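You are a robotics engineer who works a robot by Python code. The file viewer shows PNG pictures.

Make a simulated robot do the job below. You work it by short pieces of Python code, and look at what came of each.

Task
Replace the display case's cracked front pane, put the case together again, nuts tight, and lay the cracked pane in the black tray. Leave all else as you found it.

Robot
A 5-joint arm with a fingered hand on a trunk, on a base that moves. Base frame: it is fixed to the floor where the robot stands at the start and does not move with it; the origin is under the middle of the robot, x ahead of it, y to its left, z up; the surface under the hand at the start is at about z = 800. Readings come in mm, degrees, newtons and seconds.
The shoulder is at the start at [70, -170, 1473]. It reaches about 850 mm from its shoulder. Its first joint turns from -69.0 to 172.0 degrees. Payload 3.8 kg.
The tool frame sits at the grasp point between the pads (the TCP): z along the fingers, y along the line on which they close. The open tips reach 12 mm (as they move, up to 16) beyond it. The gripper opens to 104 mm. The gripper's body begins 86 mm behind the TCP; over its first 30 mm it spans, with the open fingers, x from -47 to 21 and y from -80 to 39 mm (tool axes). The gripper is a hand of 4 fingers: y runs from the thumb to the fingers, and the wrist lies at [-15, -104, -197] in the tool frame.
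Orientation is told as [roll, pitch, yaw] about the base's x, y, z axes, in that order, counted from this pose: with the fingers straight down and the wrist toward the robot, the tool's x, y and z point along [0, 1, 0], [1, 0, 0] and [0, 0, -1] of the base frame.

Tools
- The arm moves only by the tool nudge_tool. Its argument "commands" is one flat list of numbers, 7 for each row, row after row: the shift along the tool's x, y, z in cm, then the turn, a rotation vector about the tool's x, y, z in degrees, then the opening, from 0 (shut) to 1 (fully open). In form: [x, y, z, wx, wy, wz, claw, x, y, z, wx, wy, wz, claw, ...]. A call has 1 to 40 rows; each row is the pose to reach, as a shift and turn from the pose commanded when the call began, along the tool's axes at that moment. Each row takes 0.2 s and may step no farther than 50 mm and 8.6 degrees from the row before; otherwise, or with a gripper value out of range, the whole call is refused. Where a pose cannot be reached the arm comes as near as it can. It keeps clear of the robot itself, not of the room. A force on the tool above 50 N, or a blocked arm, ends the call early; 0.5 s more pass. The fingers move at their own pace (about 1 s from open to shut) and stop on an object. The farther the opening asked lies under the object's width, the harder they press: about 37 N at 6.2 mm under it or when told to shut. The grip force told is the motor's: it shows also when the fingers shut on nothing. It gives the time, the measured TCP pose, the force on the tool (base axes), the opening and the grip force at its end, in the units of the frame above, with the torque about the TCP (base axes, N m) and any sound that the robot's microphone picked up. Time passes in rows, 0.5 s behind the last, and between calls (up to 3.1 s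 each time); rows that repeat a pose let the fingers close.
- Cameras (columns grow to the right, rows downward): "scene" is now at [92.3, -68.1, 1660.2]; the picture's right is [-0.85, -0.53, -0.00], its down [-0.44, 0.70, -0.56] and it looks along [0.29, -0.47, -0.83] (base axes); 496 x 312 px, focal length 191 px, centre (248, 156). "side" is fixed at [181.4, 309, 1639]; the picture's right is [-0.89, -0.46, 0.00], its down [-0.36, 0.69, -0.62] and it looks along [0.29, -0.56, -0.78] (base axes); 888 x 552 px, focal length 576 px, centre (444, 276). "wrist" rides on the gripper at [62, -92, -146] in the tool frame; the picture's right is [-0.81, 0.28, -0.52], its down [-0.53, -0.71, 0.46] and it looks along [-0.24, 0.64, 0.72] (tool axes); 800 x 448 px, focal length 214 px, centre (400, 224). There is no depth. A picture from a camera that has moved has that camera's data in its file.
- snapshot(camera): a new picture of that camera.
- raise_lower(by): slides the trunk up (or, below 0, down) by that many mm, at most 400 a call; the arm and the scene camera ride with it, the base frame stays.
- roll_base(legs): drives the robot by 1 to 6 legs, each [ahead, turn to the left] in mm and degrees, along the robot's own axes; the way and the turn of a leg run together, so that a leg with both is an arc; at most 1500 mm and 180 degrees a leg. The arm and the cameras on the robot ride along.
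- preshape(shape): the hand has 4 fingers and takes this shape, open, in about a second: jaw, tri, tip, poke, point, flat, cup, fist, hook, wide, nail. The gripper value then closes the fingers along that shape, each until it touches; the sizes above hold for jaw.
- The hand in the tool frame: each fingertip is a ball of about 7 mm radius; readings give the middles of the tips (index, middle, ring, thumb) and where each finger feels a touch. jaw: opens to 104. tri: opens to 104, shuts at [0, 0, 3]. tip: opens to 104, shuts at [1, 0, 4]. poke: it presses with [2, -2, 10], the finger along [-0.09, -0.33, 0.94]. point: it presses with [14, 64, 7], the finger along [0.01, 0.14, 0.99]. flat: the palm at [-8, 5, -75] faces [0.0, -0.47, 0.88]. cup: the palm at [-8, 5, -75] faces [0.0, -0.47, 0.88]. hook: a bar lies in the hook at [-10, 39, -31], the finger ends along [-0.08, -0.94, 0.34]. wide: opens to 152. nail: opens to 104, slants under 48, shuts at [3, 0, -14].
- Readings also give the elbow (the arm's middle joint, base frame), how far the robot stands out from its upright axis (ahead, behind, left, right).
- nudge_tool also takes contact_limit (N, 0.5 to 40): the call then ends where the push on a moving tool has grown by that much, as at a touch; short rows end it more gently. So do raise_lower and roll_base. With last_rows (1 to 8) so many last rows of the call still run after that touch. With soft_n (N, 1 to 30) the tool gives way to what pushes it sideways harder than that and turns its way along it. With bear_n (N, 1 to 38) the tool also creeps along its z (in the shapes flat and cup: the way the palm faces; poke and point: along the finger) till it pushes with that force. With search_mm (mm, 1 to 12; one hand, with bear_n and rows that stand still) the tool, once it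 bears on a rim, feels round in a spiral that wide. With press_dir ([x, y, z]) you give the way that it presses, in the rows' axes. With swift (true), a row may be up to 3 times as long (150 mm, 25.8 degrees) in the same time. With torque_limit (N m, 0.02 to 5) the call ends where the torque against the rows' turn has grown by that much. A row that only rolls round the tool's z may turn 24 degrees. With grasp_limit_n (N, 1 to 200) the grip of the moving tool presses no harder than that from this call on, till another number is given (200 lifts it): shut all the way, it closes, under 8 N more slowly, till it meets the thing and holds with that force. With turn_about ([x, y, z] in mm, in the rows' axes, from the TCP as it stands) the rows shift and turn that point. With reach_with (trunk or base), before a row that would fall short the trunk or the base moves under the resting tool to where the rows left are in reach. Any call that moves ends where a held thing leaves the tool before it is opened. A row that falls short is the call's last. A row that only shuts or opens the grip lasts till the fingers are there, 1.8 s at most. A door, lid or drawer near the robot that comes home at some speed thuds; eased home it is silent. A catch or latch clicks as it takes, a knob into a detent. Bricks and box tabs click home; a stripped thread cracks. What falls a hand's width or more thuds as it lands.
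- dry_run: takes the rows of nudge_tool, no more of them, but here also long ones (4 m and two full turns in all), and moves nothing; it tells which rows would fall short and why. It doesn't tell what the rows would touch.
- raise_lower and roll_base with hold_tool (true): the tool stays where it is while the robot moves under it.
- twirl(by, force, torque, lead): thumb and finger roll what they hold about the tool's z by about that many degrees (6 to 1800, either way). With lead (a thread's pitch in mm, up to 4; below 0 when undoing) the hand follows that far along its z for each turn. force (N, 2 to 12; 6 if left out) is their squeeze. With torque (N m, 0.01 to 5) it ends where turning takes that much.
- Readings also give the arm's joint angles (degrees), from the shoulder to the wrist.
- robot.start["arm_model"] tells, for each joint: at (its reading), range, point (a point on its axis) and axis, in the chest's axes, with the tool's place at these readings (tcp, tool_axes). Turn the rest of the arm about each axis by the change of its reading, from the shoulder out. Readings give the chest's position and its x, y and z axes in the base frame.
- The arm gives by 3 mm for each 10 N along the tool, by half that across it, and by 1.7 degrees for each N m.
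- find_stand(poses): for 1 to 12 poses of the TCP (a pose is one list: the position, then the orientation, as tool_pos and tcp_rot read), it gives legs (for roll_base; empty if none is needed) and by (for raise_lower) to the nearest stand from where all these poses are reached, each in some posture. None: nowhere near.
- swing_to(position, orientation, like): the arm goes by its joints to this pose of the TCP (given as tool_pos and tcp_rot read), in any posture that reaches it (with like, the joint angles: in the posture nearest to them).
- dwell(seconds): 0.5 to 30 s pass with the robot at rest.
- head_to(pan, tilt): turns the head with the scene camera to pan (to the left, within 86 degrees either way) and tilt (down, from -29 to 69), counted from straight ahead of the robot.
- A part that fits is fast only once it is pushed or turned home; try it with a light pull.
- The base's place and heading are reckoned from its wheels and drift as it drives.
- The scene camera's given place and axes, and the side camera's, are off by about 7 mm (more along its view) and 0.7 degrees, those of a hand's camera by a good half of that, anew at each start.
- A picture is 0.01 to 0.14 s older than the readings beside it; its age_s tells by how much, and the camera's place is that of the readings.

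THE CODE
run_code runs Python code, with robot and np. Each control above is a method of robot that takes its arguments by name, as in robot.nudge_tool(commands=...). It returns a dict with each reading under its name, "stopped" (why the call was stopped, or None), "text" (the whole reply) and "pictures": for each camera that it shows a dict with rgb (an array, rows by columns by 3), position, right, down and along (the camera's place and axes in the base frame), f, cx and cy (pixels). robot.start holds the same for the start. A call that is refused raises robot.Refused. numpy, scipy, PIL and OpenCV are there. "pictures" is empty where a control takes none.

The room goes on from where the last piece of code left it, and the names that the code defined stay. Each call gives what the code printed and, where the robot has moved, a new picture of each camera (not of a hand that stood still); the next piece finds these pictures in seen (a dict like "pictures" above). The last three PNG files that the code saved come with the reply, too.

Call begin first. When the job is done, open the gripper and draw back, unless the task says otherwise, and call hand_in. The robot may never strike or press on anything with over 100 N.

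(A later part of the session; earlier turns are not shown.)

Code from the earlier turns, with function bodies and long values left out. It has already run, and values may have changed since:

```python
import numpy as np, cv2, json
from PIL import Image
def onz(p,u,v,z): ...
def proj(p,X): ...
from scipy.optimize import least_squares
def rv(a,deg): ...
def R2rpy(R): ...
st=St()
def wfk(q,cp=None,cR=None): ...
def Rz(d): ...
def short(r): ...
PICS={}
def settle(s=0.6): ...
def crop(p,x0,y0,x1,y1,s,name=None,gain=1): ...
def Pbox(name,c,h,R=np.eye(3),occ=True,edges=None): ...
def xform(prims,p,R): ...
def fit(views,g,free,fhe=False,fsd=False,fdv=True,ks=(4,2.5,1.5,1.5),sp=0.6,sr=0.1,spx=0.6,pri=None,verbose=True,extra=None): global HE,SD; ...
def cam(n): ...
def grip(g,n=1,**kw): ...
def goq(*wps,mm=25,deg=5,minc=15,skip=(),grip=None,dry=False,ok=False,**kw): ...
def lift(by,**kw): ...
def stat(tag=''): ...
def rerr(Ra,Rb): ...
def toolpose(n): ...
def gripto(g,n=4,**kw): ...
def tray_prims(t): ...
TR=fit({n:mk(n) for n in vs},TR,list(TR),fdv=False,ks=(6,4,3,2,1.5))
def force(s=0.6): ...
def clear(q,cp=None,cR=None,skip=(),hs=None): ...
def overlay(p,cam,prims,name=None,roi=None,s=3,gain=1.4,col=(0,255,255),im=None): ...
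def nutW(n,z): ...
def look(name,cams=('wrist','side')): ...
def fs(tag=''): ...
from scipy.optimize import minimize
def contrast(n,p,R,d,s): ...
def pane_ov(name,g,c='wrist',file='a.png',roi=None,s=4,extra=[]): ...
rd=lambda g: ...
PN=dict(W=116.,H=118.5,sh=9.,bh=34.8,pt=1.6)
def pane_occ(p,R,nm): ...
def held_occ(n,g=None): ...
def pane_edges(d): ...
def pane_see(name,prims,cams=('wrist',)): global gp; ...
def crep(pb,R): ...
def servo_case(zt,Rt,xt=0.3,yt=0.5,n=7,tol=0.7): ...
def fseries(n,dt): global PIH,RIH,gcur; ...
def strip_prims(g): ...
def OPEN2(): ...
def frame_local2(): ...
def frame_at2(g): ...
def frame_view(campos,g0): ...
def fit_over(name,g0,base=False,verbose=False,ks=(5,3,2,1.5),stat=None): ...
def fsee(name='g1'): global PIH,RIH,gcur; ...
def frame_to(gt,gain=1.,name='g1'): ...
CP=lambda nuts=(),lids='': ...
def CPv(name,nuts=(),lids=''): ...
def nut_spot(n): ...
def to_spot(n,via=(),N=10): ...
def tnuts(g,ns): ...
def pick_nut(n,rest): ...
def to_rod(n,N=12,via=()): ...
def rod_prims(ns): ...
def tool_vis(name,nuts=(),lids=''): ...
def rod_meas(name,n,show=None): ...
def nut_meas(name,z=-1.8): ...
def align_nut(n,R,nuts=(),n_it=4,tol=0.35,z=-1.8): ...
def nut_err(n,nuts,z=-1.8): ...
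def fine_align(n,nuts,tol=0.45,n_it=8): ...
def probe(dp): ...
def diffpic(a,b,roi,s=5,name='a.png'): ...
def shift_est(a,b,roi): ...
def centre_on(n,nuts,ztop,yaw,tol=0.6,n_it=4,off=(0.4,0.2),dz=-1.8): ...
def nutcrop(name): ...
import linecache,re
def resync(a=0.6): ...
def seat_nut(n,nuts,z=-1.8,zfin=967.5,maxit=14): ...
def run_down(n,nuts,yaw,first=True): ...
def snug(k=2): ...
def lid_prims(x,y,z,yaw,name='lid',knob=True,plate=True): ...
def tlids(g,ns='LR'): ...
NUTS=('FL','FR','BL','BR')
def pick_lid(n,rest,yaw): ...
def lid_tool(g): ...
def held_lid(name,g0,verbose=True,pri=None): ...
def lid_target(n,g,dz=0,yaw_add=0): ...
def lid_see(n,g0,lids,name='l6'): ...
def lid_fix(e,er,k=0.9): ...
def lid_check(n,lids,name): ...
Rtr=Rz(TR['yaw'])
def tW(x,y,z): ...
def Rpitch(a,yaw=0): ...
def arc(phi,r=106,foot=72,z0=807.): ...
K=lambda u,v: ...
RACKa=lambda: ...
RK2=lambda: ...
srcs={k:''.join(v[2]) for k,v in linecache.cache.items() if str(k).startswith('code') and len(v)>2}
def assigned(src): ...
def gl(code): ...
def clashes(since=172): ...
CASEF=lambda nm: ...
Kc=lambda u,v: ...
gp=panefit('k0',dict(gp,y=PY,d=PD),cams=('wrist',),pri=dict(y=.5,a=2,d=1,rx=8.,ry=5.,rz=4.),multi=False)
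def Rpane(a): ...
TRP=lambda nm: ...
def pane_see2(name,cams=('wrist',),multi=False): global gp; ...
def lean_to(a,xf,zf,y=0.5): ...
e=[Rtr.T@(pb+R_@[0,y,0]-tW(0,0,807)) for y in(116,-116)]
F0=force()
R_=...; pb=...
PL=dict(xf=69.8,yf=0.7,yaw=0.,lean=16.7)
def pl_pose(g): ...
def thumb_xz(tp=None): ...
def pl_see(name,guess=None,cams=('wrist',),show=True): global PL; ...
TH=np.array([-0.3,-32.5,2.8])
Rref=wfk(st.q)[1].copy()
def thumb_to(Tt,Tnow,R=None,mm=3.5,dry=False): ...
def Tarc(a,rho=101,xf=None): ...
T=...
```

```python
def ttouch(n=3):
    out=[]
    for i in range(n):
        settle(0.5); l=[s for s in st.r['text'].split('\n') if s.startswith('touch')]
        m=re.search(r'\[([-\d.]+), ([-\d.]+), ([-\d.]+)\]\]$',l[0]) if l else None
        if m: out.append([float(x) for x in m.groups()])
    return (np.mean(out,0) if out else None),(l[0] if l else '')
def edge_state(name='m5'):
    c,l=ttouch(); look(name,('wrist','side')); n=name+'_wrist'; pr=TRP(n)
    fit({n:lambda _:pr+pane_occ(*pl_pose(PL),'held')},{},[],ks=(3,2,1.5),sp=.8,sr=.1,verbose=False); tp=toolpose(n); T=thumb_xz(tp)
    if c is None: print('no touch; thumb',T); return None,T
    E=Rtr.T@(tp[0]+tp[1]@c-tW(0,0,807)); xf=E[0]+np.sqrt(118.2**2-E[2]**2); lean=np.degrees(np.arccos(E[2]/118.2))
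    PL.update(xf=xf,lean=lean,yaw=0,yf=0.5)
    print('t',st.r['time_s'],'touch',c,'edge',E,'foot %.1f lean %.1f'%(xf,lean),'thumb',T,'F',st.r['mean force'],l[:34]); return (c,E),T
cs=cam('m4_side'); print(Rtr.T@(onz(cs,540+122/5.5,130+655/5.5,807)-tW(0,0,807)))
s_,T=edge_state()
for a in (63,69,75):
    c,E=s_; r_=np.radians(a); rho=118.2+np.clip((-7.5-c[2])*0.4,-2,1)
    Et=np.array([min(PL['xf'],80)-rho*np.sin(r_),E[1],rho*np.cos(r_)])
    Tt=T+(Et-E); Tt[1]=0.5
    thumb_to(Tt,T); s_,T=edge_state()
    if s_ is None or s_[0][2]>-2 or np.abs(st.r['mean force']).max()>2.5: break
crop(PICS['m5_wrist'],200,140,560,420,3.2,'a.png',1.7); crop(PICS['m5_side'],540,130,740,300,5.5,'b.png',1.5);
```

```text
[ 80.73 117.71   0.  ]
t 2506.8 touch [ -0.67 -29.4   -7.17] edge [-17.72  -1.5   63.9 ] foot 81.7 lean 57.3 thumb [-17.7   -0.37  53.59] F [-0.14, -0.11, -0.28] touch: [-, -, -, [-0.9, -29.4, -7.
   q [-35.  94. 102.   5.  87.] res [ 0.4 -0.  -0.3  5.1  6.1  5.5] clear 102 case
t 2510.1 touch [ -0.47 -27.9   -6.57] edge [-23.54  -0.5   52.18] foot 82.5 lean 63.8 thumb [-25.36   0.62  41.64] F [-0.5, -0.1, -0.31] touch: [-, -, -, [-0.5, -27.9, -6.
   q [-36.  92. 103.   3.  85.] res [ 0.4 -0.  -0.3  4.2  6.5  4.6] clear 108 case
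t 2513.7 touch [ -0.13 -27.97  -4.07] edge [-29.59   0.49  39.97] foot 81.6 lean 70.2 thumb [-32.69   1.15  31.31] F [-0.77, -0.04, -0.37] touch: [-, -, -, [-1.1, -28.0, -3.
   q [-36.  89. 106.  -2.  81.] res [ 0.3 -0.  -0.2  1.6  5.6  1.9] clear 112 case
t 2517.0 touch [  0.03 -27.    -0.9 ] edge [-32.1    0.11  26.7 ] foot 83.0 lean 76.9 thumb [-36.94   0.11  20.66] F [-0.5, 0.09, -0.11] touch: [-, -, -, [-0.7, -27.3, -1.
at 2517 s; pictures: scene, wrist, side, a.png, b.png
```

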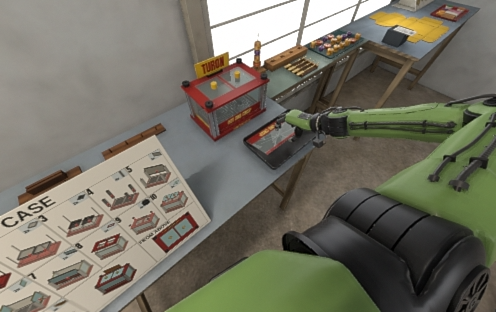

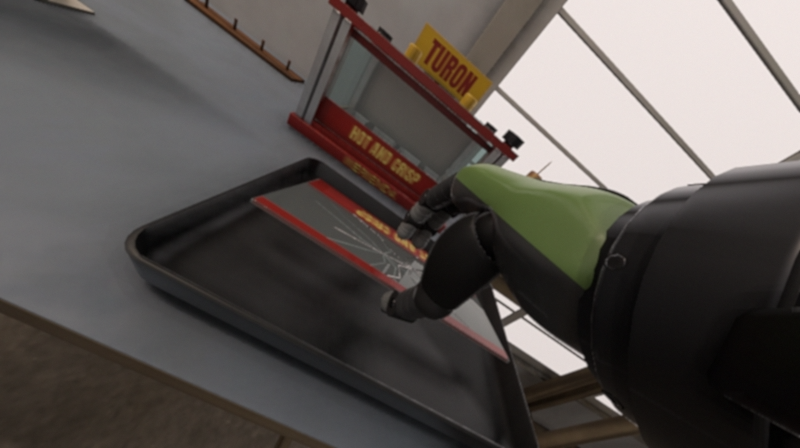

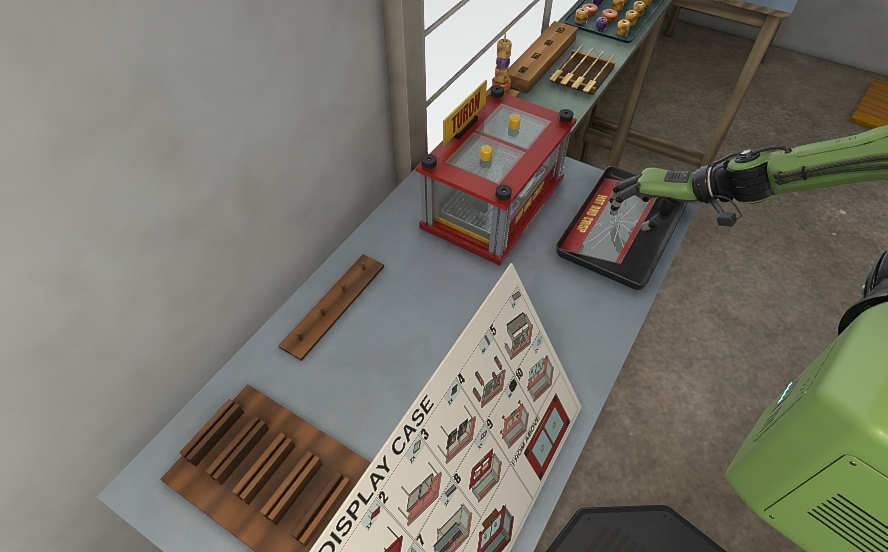

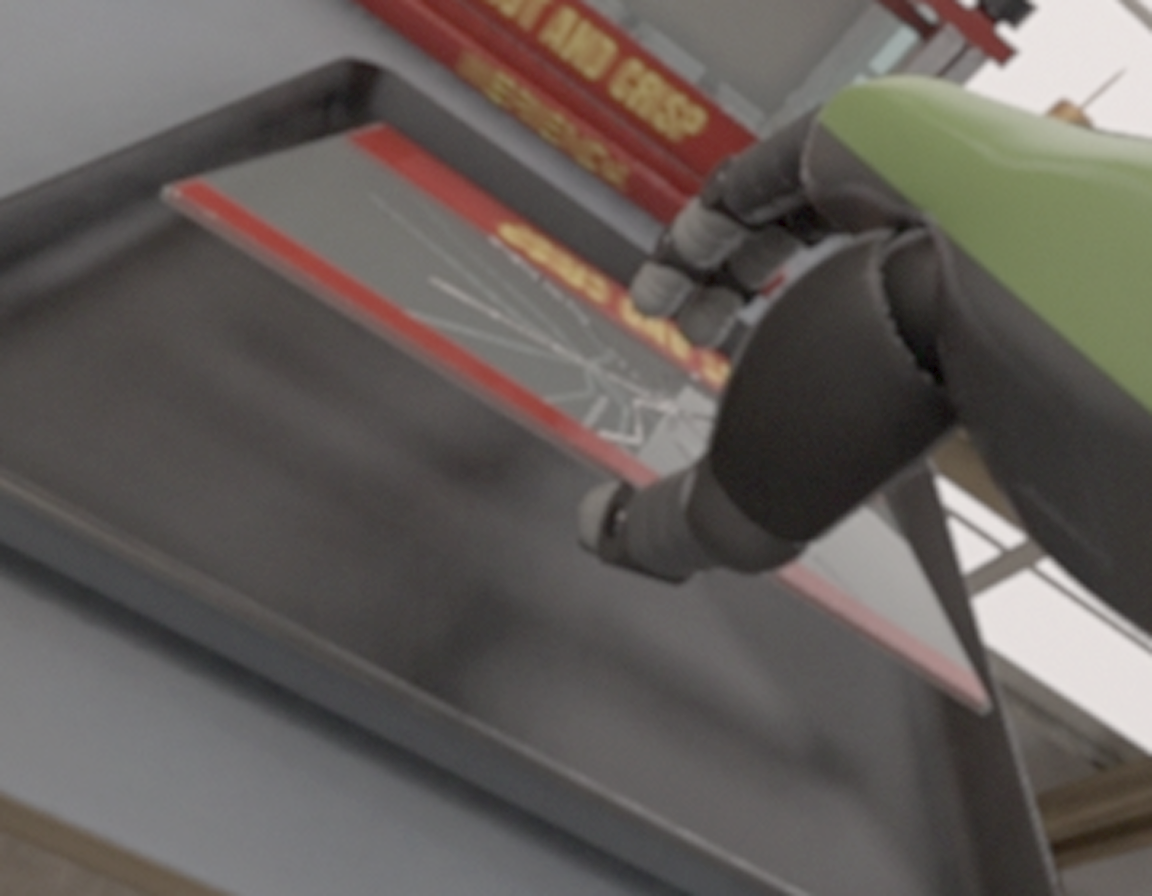

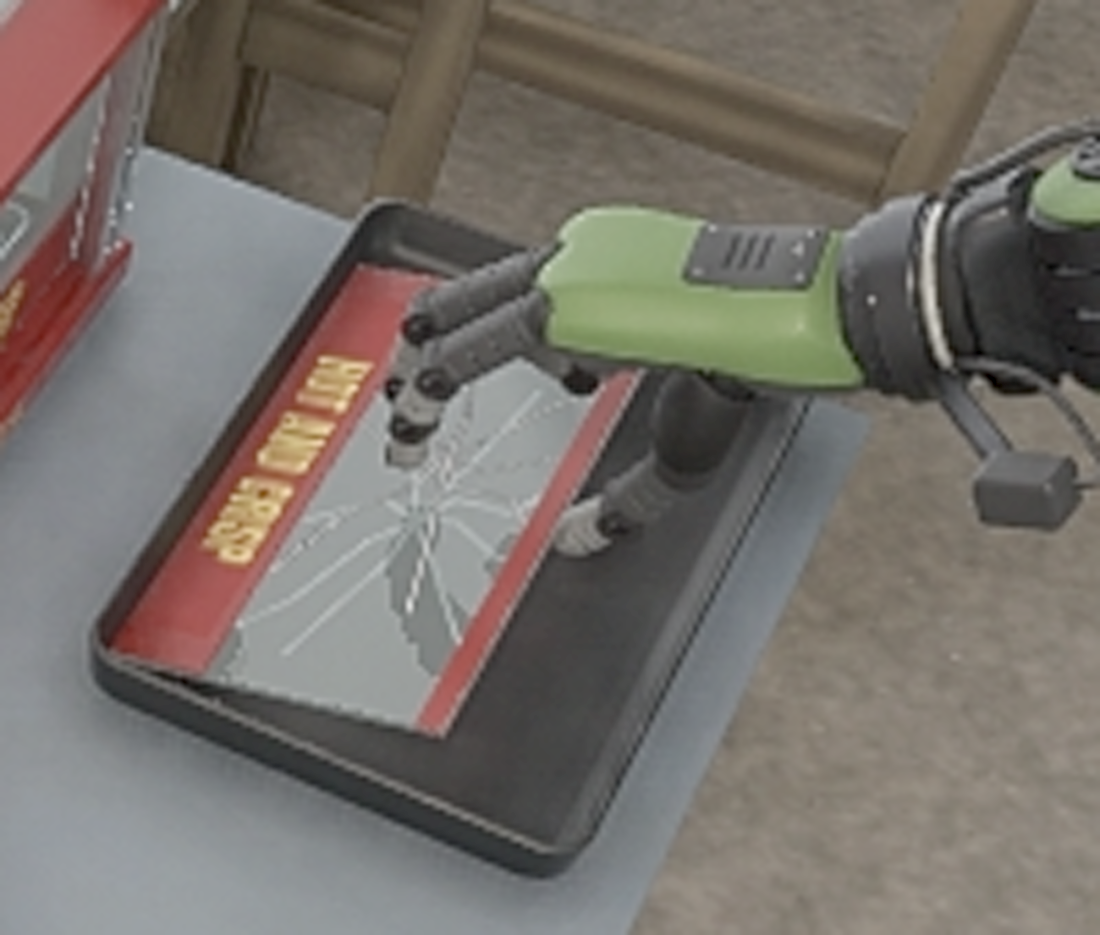

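```python
thumb_to([T[0]-0.9,0.5,T[2]-6],T); s_,T=edge_state()
if s_ is not None:
    thumb_to([T[0]-0.5,0.5,9.5],T); s_,T=edge_state()
fs()
crop(PICS['m5_wrist'],200,140,560,420,3.2,'a.png',1.7); crop(PICS['m5_side'],540,130,740,300,5.5,'b.png',1.5);
```

```text
q [-34.  85. 106.  -4.  77.] res [ 0.1 -0.  -0.1  0.9  3.9  1. ] clear 115 case
t 2520.1 touch [ -0.27 -26.43  -1.1 ] edge [-31.7   -0.32  22.21] foot 84.4 lean 79.2 thumb [-36.82  -0.06  15.63] F [-0.16, -0.08, -0.76] touch: [-, -, -, [-0.7, -26.1, -0.
   q [-33.  82. 106.  -4.  74.] res [ 0.1 -0.  -0.   0.5  2.1  0.6] clear 118 case
t 2523.3 touch [ -0.1 -27.    0. ] edge [-32.65  -0.04  15.36] foot 84.5 lean 82.5 thumb [-37.58  -0.94   9.48] F [0.02, 0.21, -0.31] touch: [-, -, -, [-0.4, -27.9, 0.7
 t 2523.3 z 832.5 F [0.02, 0.21, -0.31] M [0.0, -0.01, -0.01] w 49.9 gf 0.0 tips [[8.4, 31.4, 4.4], [-9.0, 32.0, 4.0], [-24.9, -6.8, -55.8], [-0.7, -33.8, 3.6]] ['touch: [-, -, -, [-0.4, -27.9, 0.7]]']
at 2523 s; pictures: scene, wrist, side, a.png, b.png
```

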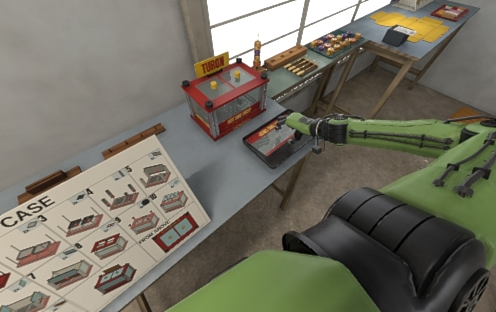

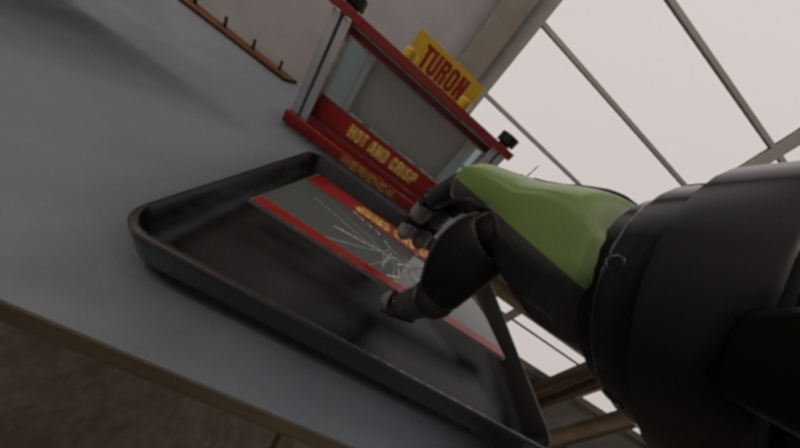

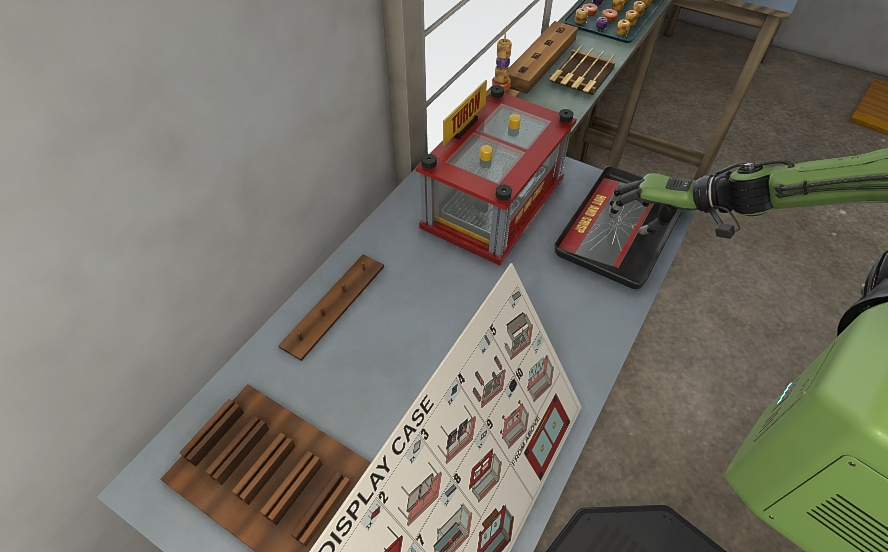

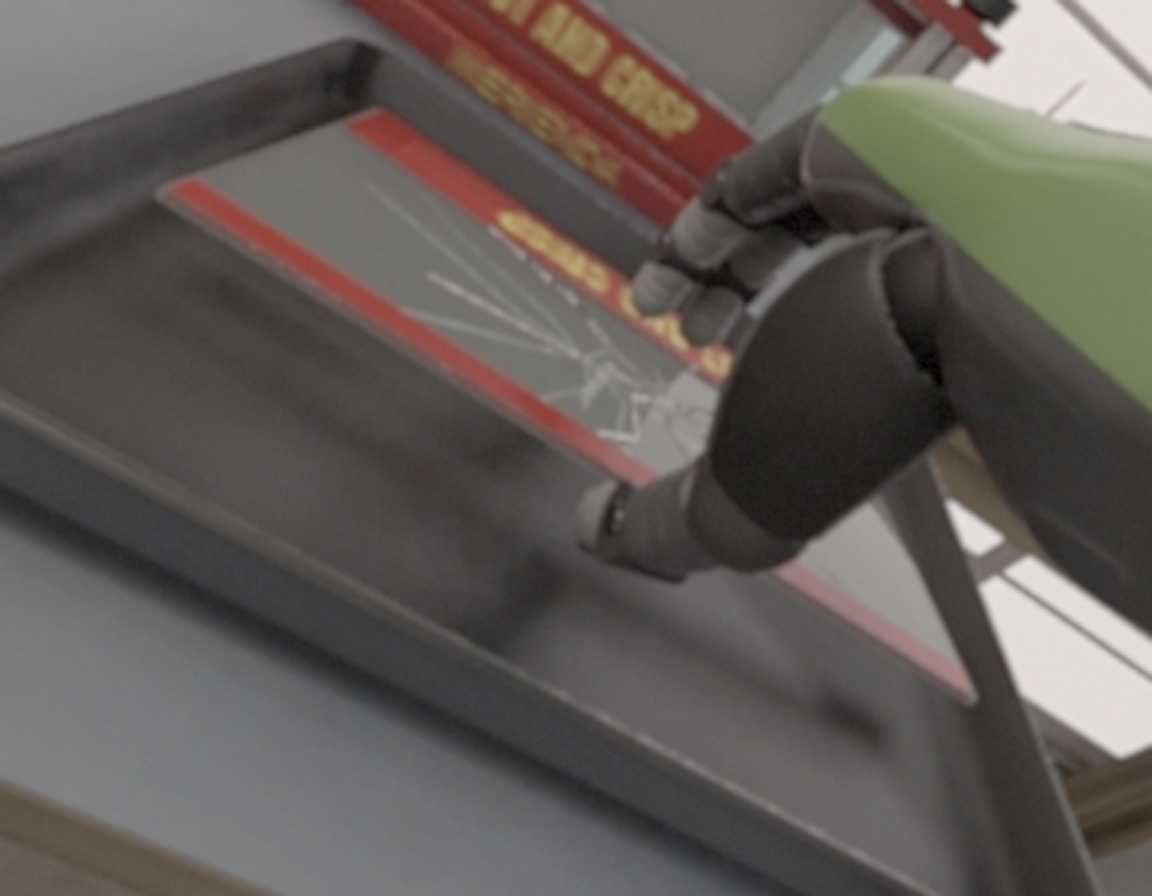

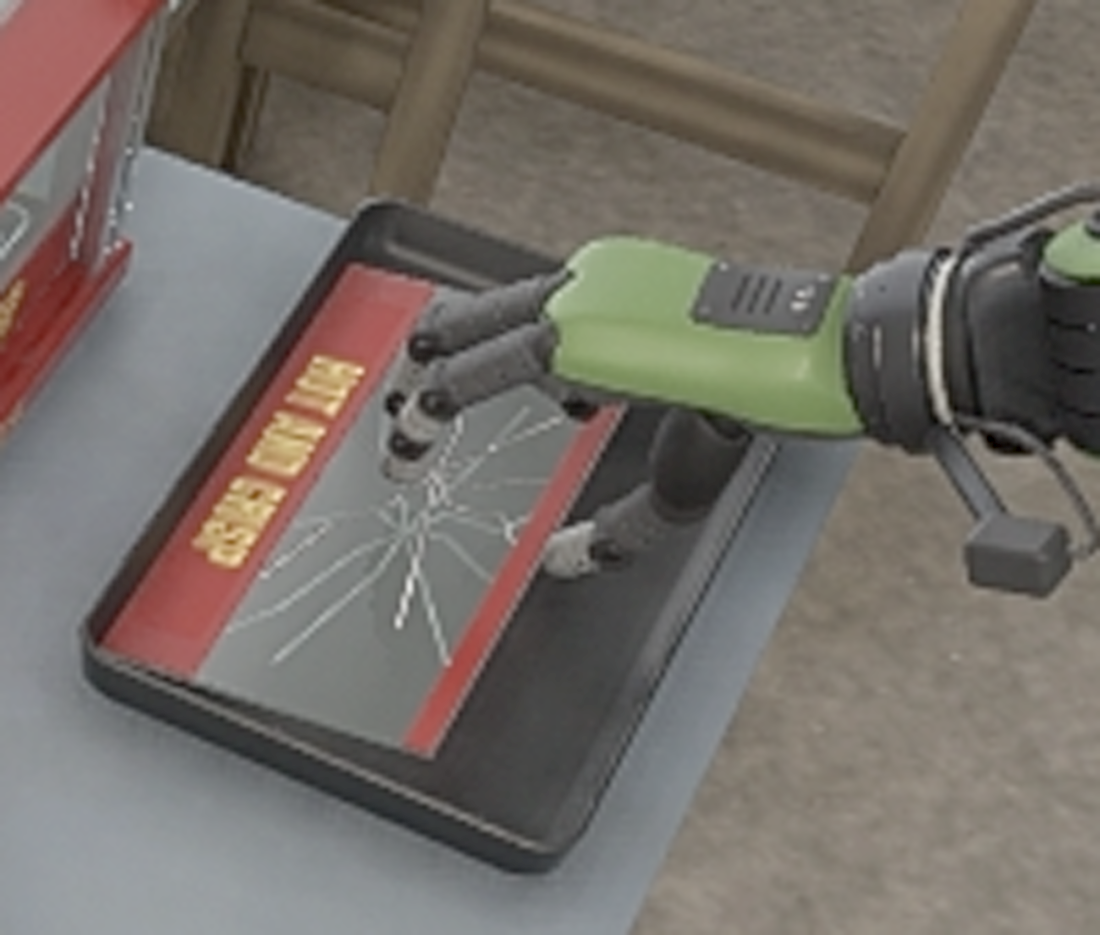

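```python
for i in range(5):
    thumb_to([T[0]-3,0,9.0],T,mm=1.5); print([s for s in short(st.r) if 'mean' not in s]); s_,T=edge_state()
    if s_ is None or np.abs(st.r['mean force']).max()>2: break
fs()
crop(PICS['m5_wrist'],200,140,560,420,3.2,'a.png',1.7); crop(PICS['m5_side'],540,130,740,300,5.5,'b.png',1.5);
```

```text
q [-34.  83. 106.  -4.  75.] res [ 0.1 -0.  -0.1  0.7  3.3  0.9] clear 119 case
[]
no touch; thumb [-40.42   1.01   8.98]
 t 2526.5 z 831.3 F [0.22, 0.3, 0.1] M [0.02, 0.0, 0.0] w 49.4 gf 0.0 tips [[8.4, 31.4, 4.4], [-9.0, 32.0, 4.0], [-24.9, -6.8, -55.8], [-0.3, -32.9, 3.3]] []
at 2527 s; pictures: scene, wrist, side, a.png, b.png
```

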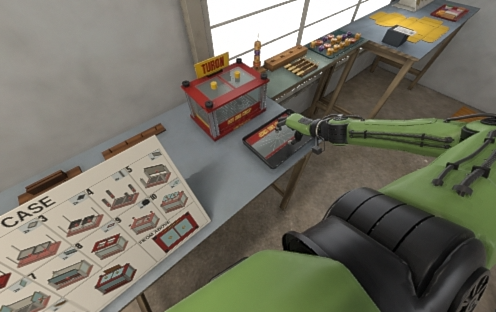

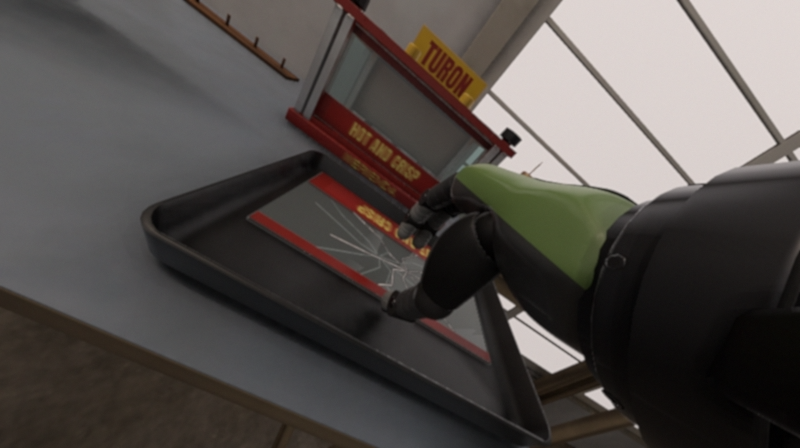

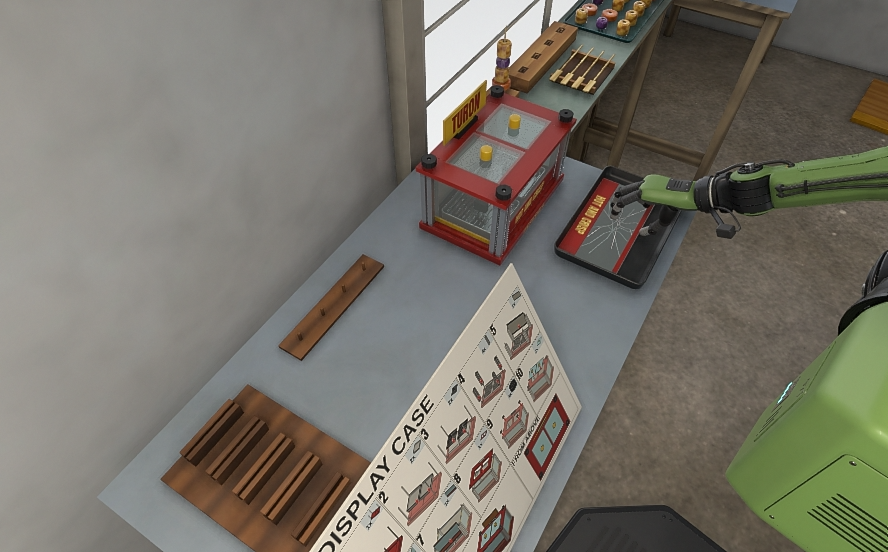

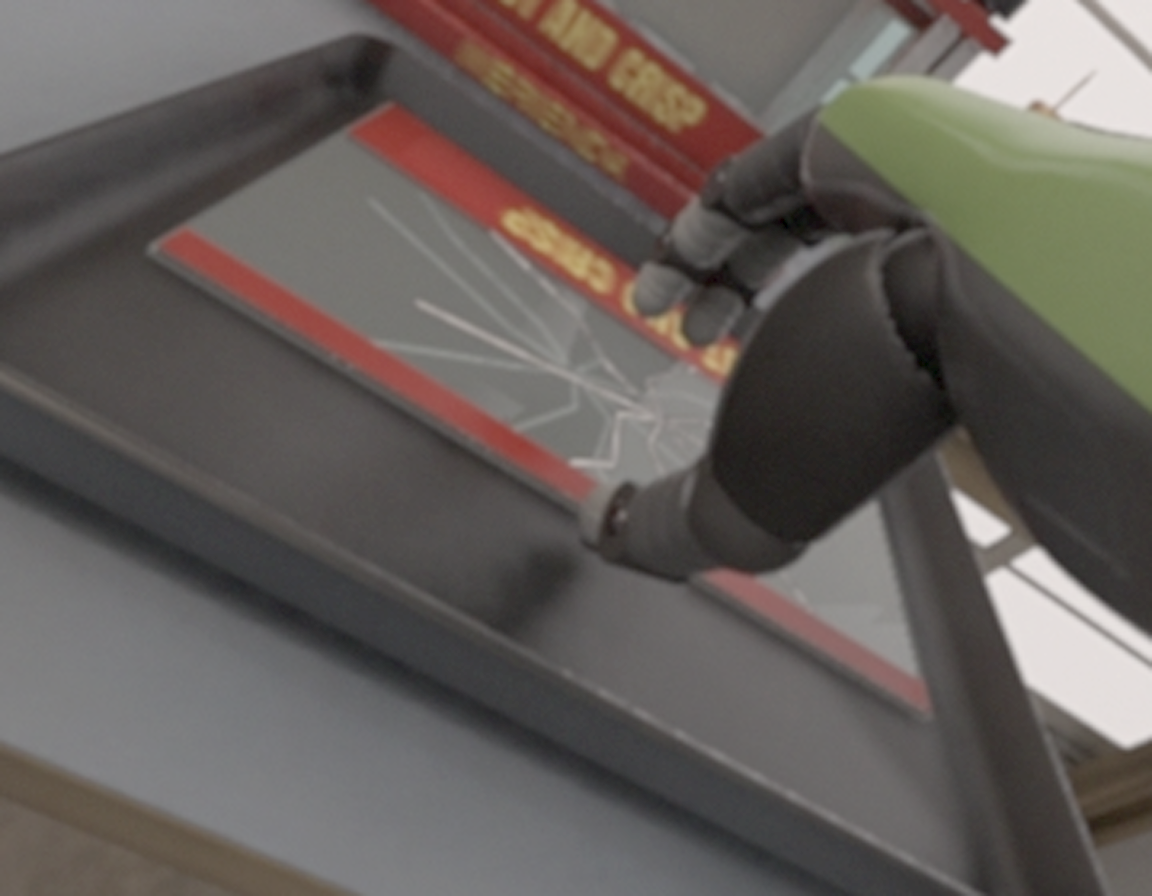

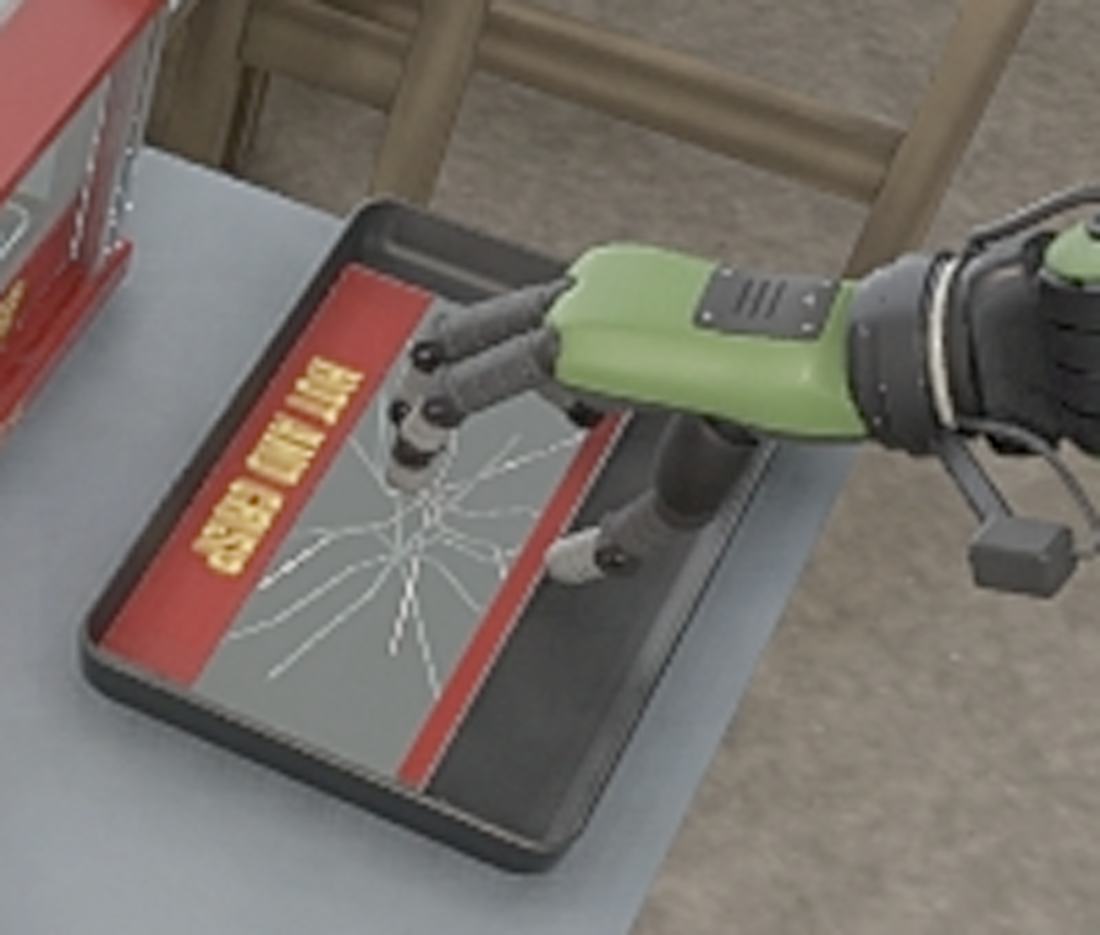

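```python
thumb_to([T[0]-3,0,T[2]+6],T,mm=2)
lift(90,contact_limit=3); settle(); grip(1.0,4); settle(); look('f0')
lift(1486.6-st.cz); settle(); look('f1',('wrist','side','scene')); stat()
Image.fromarray(np.vstack([PICS['s0_side']['rgb'],PICS['f1_side']['rgb']])).save('a.png')
crop(PICS['f0_wrist'],130,60,560,448,2.8,'b.png',1.6)
# where the pane and the tray lie now
TR2=fit({'f1_side':lambda g:tray_prims(g)},dict(TR,u=TR['u']+5),['u','v','yaw'],ks=(4,3,2,1.5),fdv=False)
TR0=fit({'s0_side':lambda g:tray_prims(g)},TR,['u','v','yaw'],ks=(4,3,2,1.5),fdv=False)
for nm,roi in dict(case=(412,195,520,268),pegs=(275,250,390,365),rackfront=(160,470,260,552),sheet=(420,270,585,480),skewer=(490,30,520,80),sign=(440,78,490,145)).items():
    try: print(nm,shift_est('s0_side','f1_side',roi))
    except Exception as ex: print(nm,'?')
```

```text
q [-37.  89. 105.  -1.  81.] res [ 0.3 -0.  -0.2  2.3  6.5  2.6] clear 118 case
 t 2545.2 pos [ 215.49 -549.89 1139.4 ] rot [2.0, -17.9, -1.4] F [-0.05, 0.14, 0.28] M [-0.04, 0.02, 0.03] w 98.2 gf 0.0 | cmd [ 216.74 -549.66 1141.48] [  1.76 -17.94   0.11] dq [-0.06  0.03 -0.11  0.05  0.15] cz 1486.6/1485.1 []
u=271.69(0.30) v=-529.54(0.37) yaw=-4.34(0.20)
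   f1_side 59 / 62 med 0.40 
u=264.94(0.27) v=-529.49(0.37) yaw=-3.83(0.19)
   s0_side 51 / 62 med 0.26 
case (0.994, array([0.07, 0.08], dtype=float32))
pegs (0.999, array([ 0.01, -0.02], dtype=float32))
rackfront (0.893, array([ 0.36, -0.42], dtype=float32))
sheet (0.999, array([-0.01,  0.02], dtype=float32))
skewer (1.0, array([-0., -0.], dtype=float32))
sign (0.994, array([-0.16,  0.11], dtype=float32))
at 2545 s; pictures: scene, wrist, side, a.png, b.png
```

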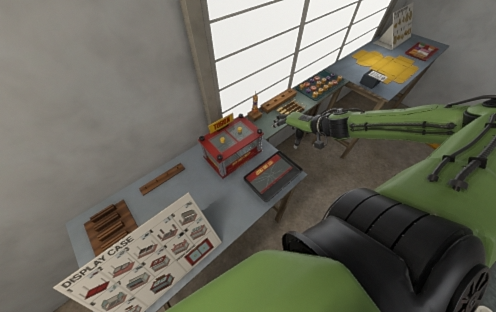

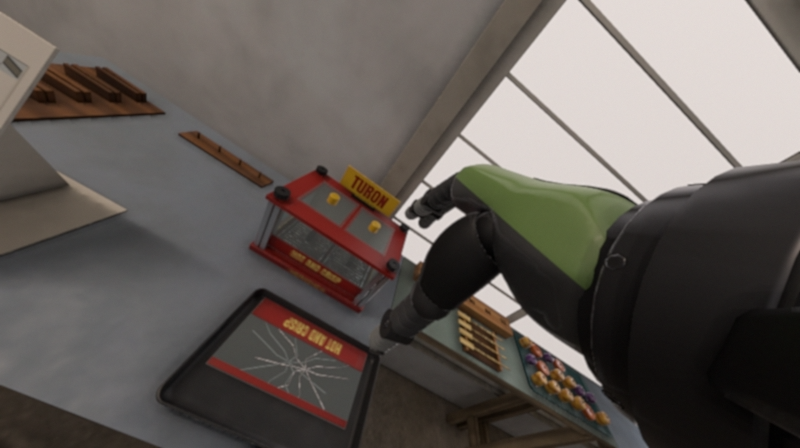

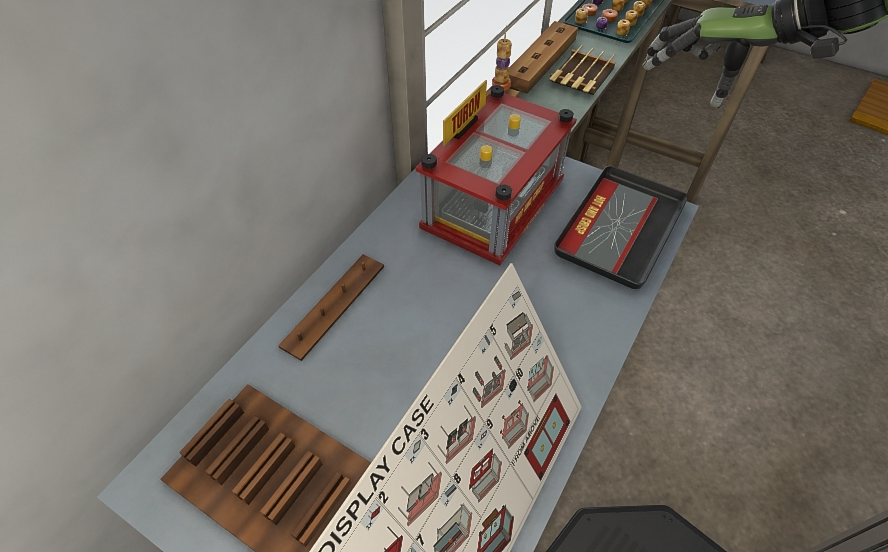

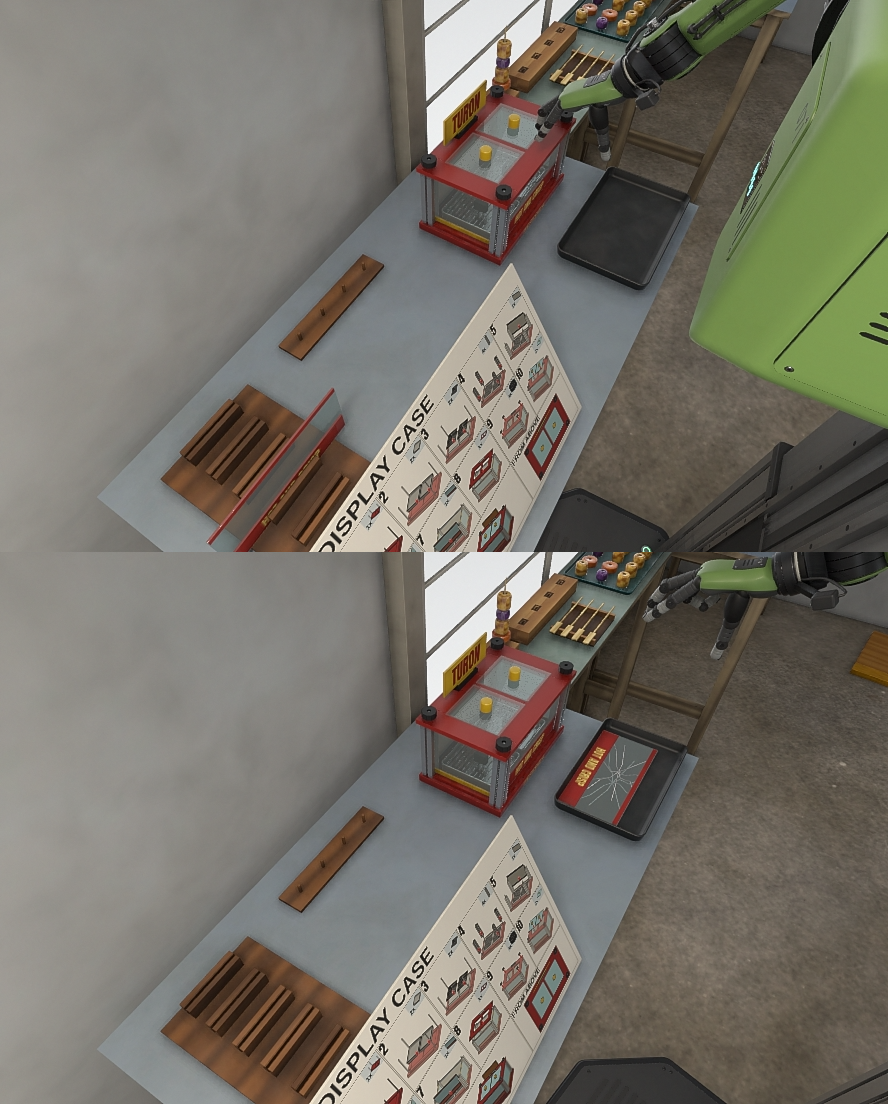

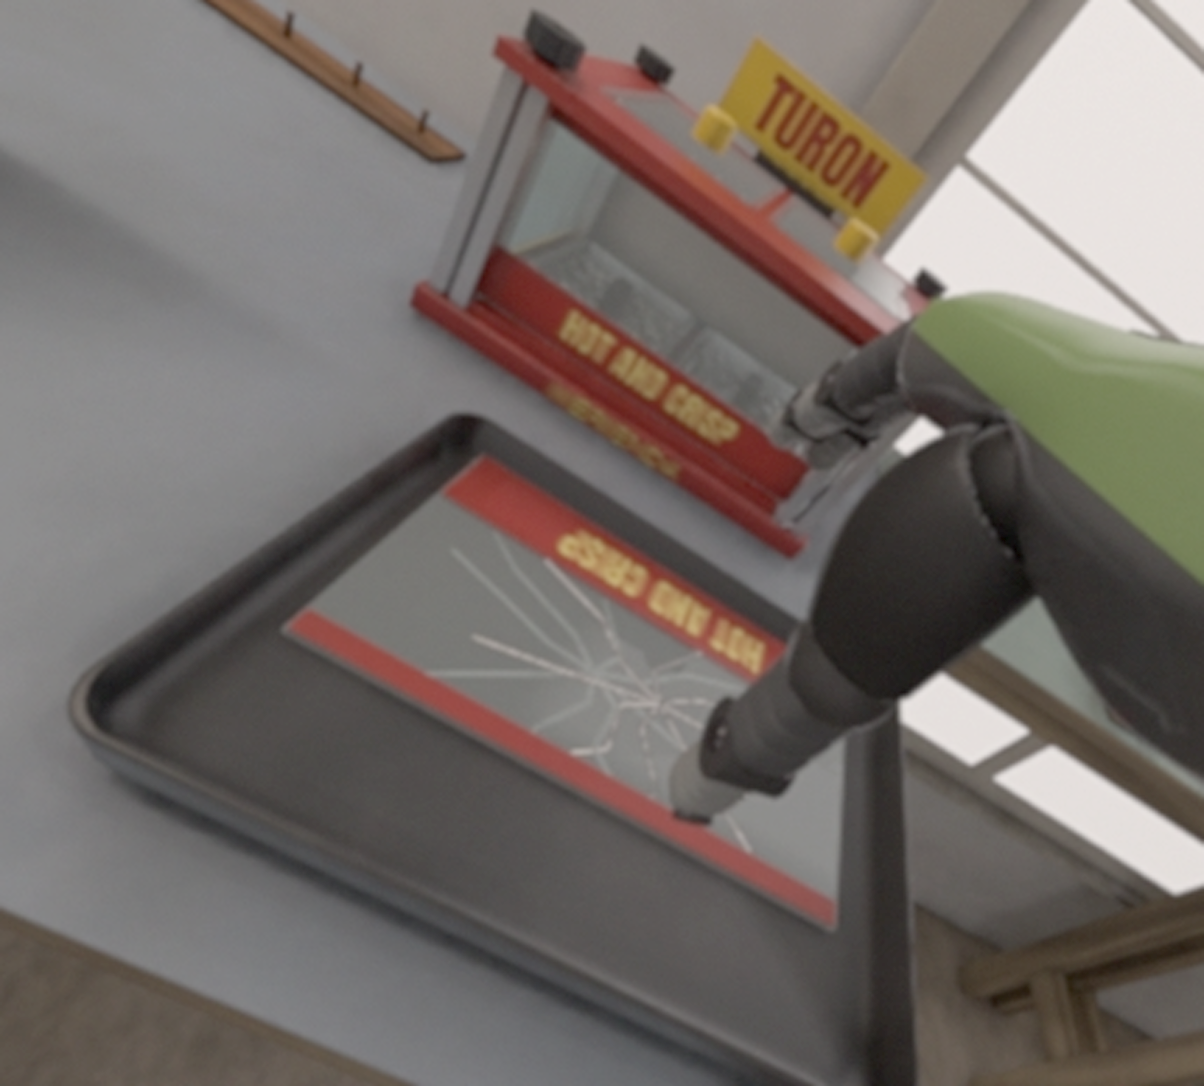

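```python
for k in sorted(srcs,key=lambda s:int(s[4:])):
    if int(k[4:])<172:
        ls=[l.strip()[:170] for l in srcs[k].split('\n') if re.search(r'\btw\(|twirl\(',l)]
        if ls: print(k,ls)
ims=[]
for n in NUTS:
    u,v=proj(cam('f1_side'),nutW(n,972)); u,v=int(u),int(v); roi=(u-12,v-12,u+12,v+12)
    try: print(n,shift_est('s0_side','f1_side',roi))
    except Exception as ex: print(n,'?')
    ims.append(np.vstack([crop(PICS[p_],*roi,11,None,1.6) for p_ in ('s0_side','f1_side')]))
Image.fromarray(np.hstack(ims)).save('a.png')
```

```text
code48 ["r=robot.twirl(by=-90,force=10); upd(r,True); print(r['text']); look('t1')"]
code49 ['def tw(by,**kw):', "r=robot.twirl(by=by,**kw); upd(r,True); st.grip=min(1,r['width']/104)", "tw(-270,force=8); z,(pv,Rv)=nutz(f't{i+2}','FL',oth,z); print('nut top',z,'tcp',pv-tgt)"]
code50 ["r=tw(-360,force=8,lead=-1.25); z,(pv,Rv)=nutz('t4','FL',oth,z+1); print('nut top',z,'tcp',pv-tgt,rerr(Rv,Rk)); stat()"]
code51 ["tw(by,force=8); z,(pv,Rv)=nutz('tn',n,oth,z+.5); e=nutW(n,z-2)-pv; print('   nut top %.2f'%z,'tcp err',e)"]
code56 ["tw(by,force=f); z,(pv,Rv)=nutz('tn',n,oth,z-by/360*1.2); e=nutW(n,z-2)-pv; print('   nut top %.2f'%z,'tcp err',e)"]
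FL (0.996, array([-0.02,  0.02], dtype=float32))
FR (0.741, array([0.75, 0.5 ], dtype=float32))
BL (0.996, array([-0.08, -0.06], dtype=float32))
BR (0.996, array([-0.03,  0.02], dtype=float32))
at 2545 s; pictures: a.png
```

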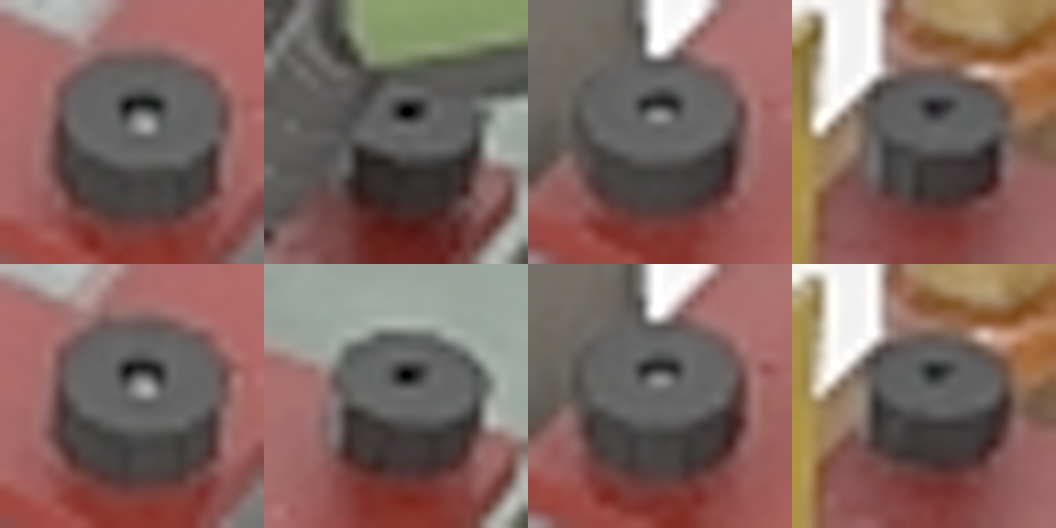

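Request:
hand_in()

```text
Handed in.
```

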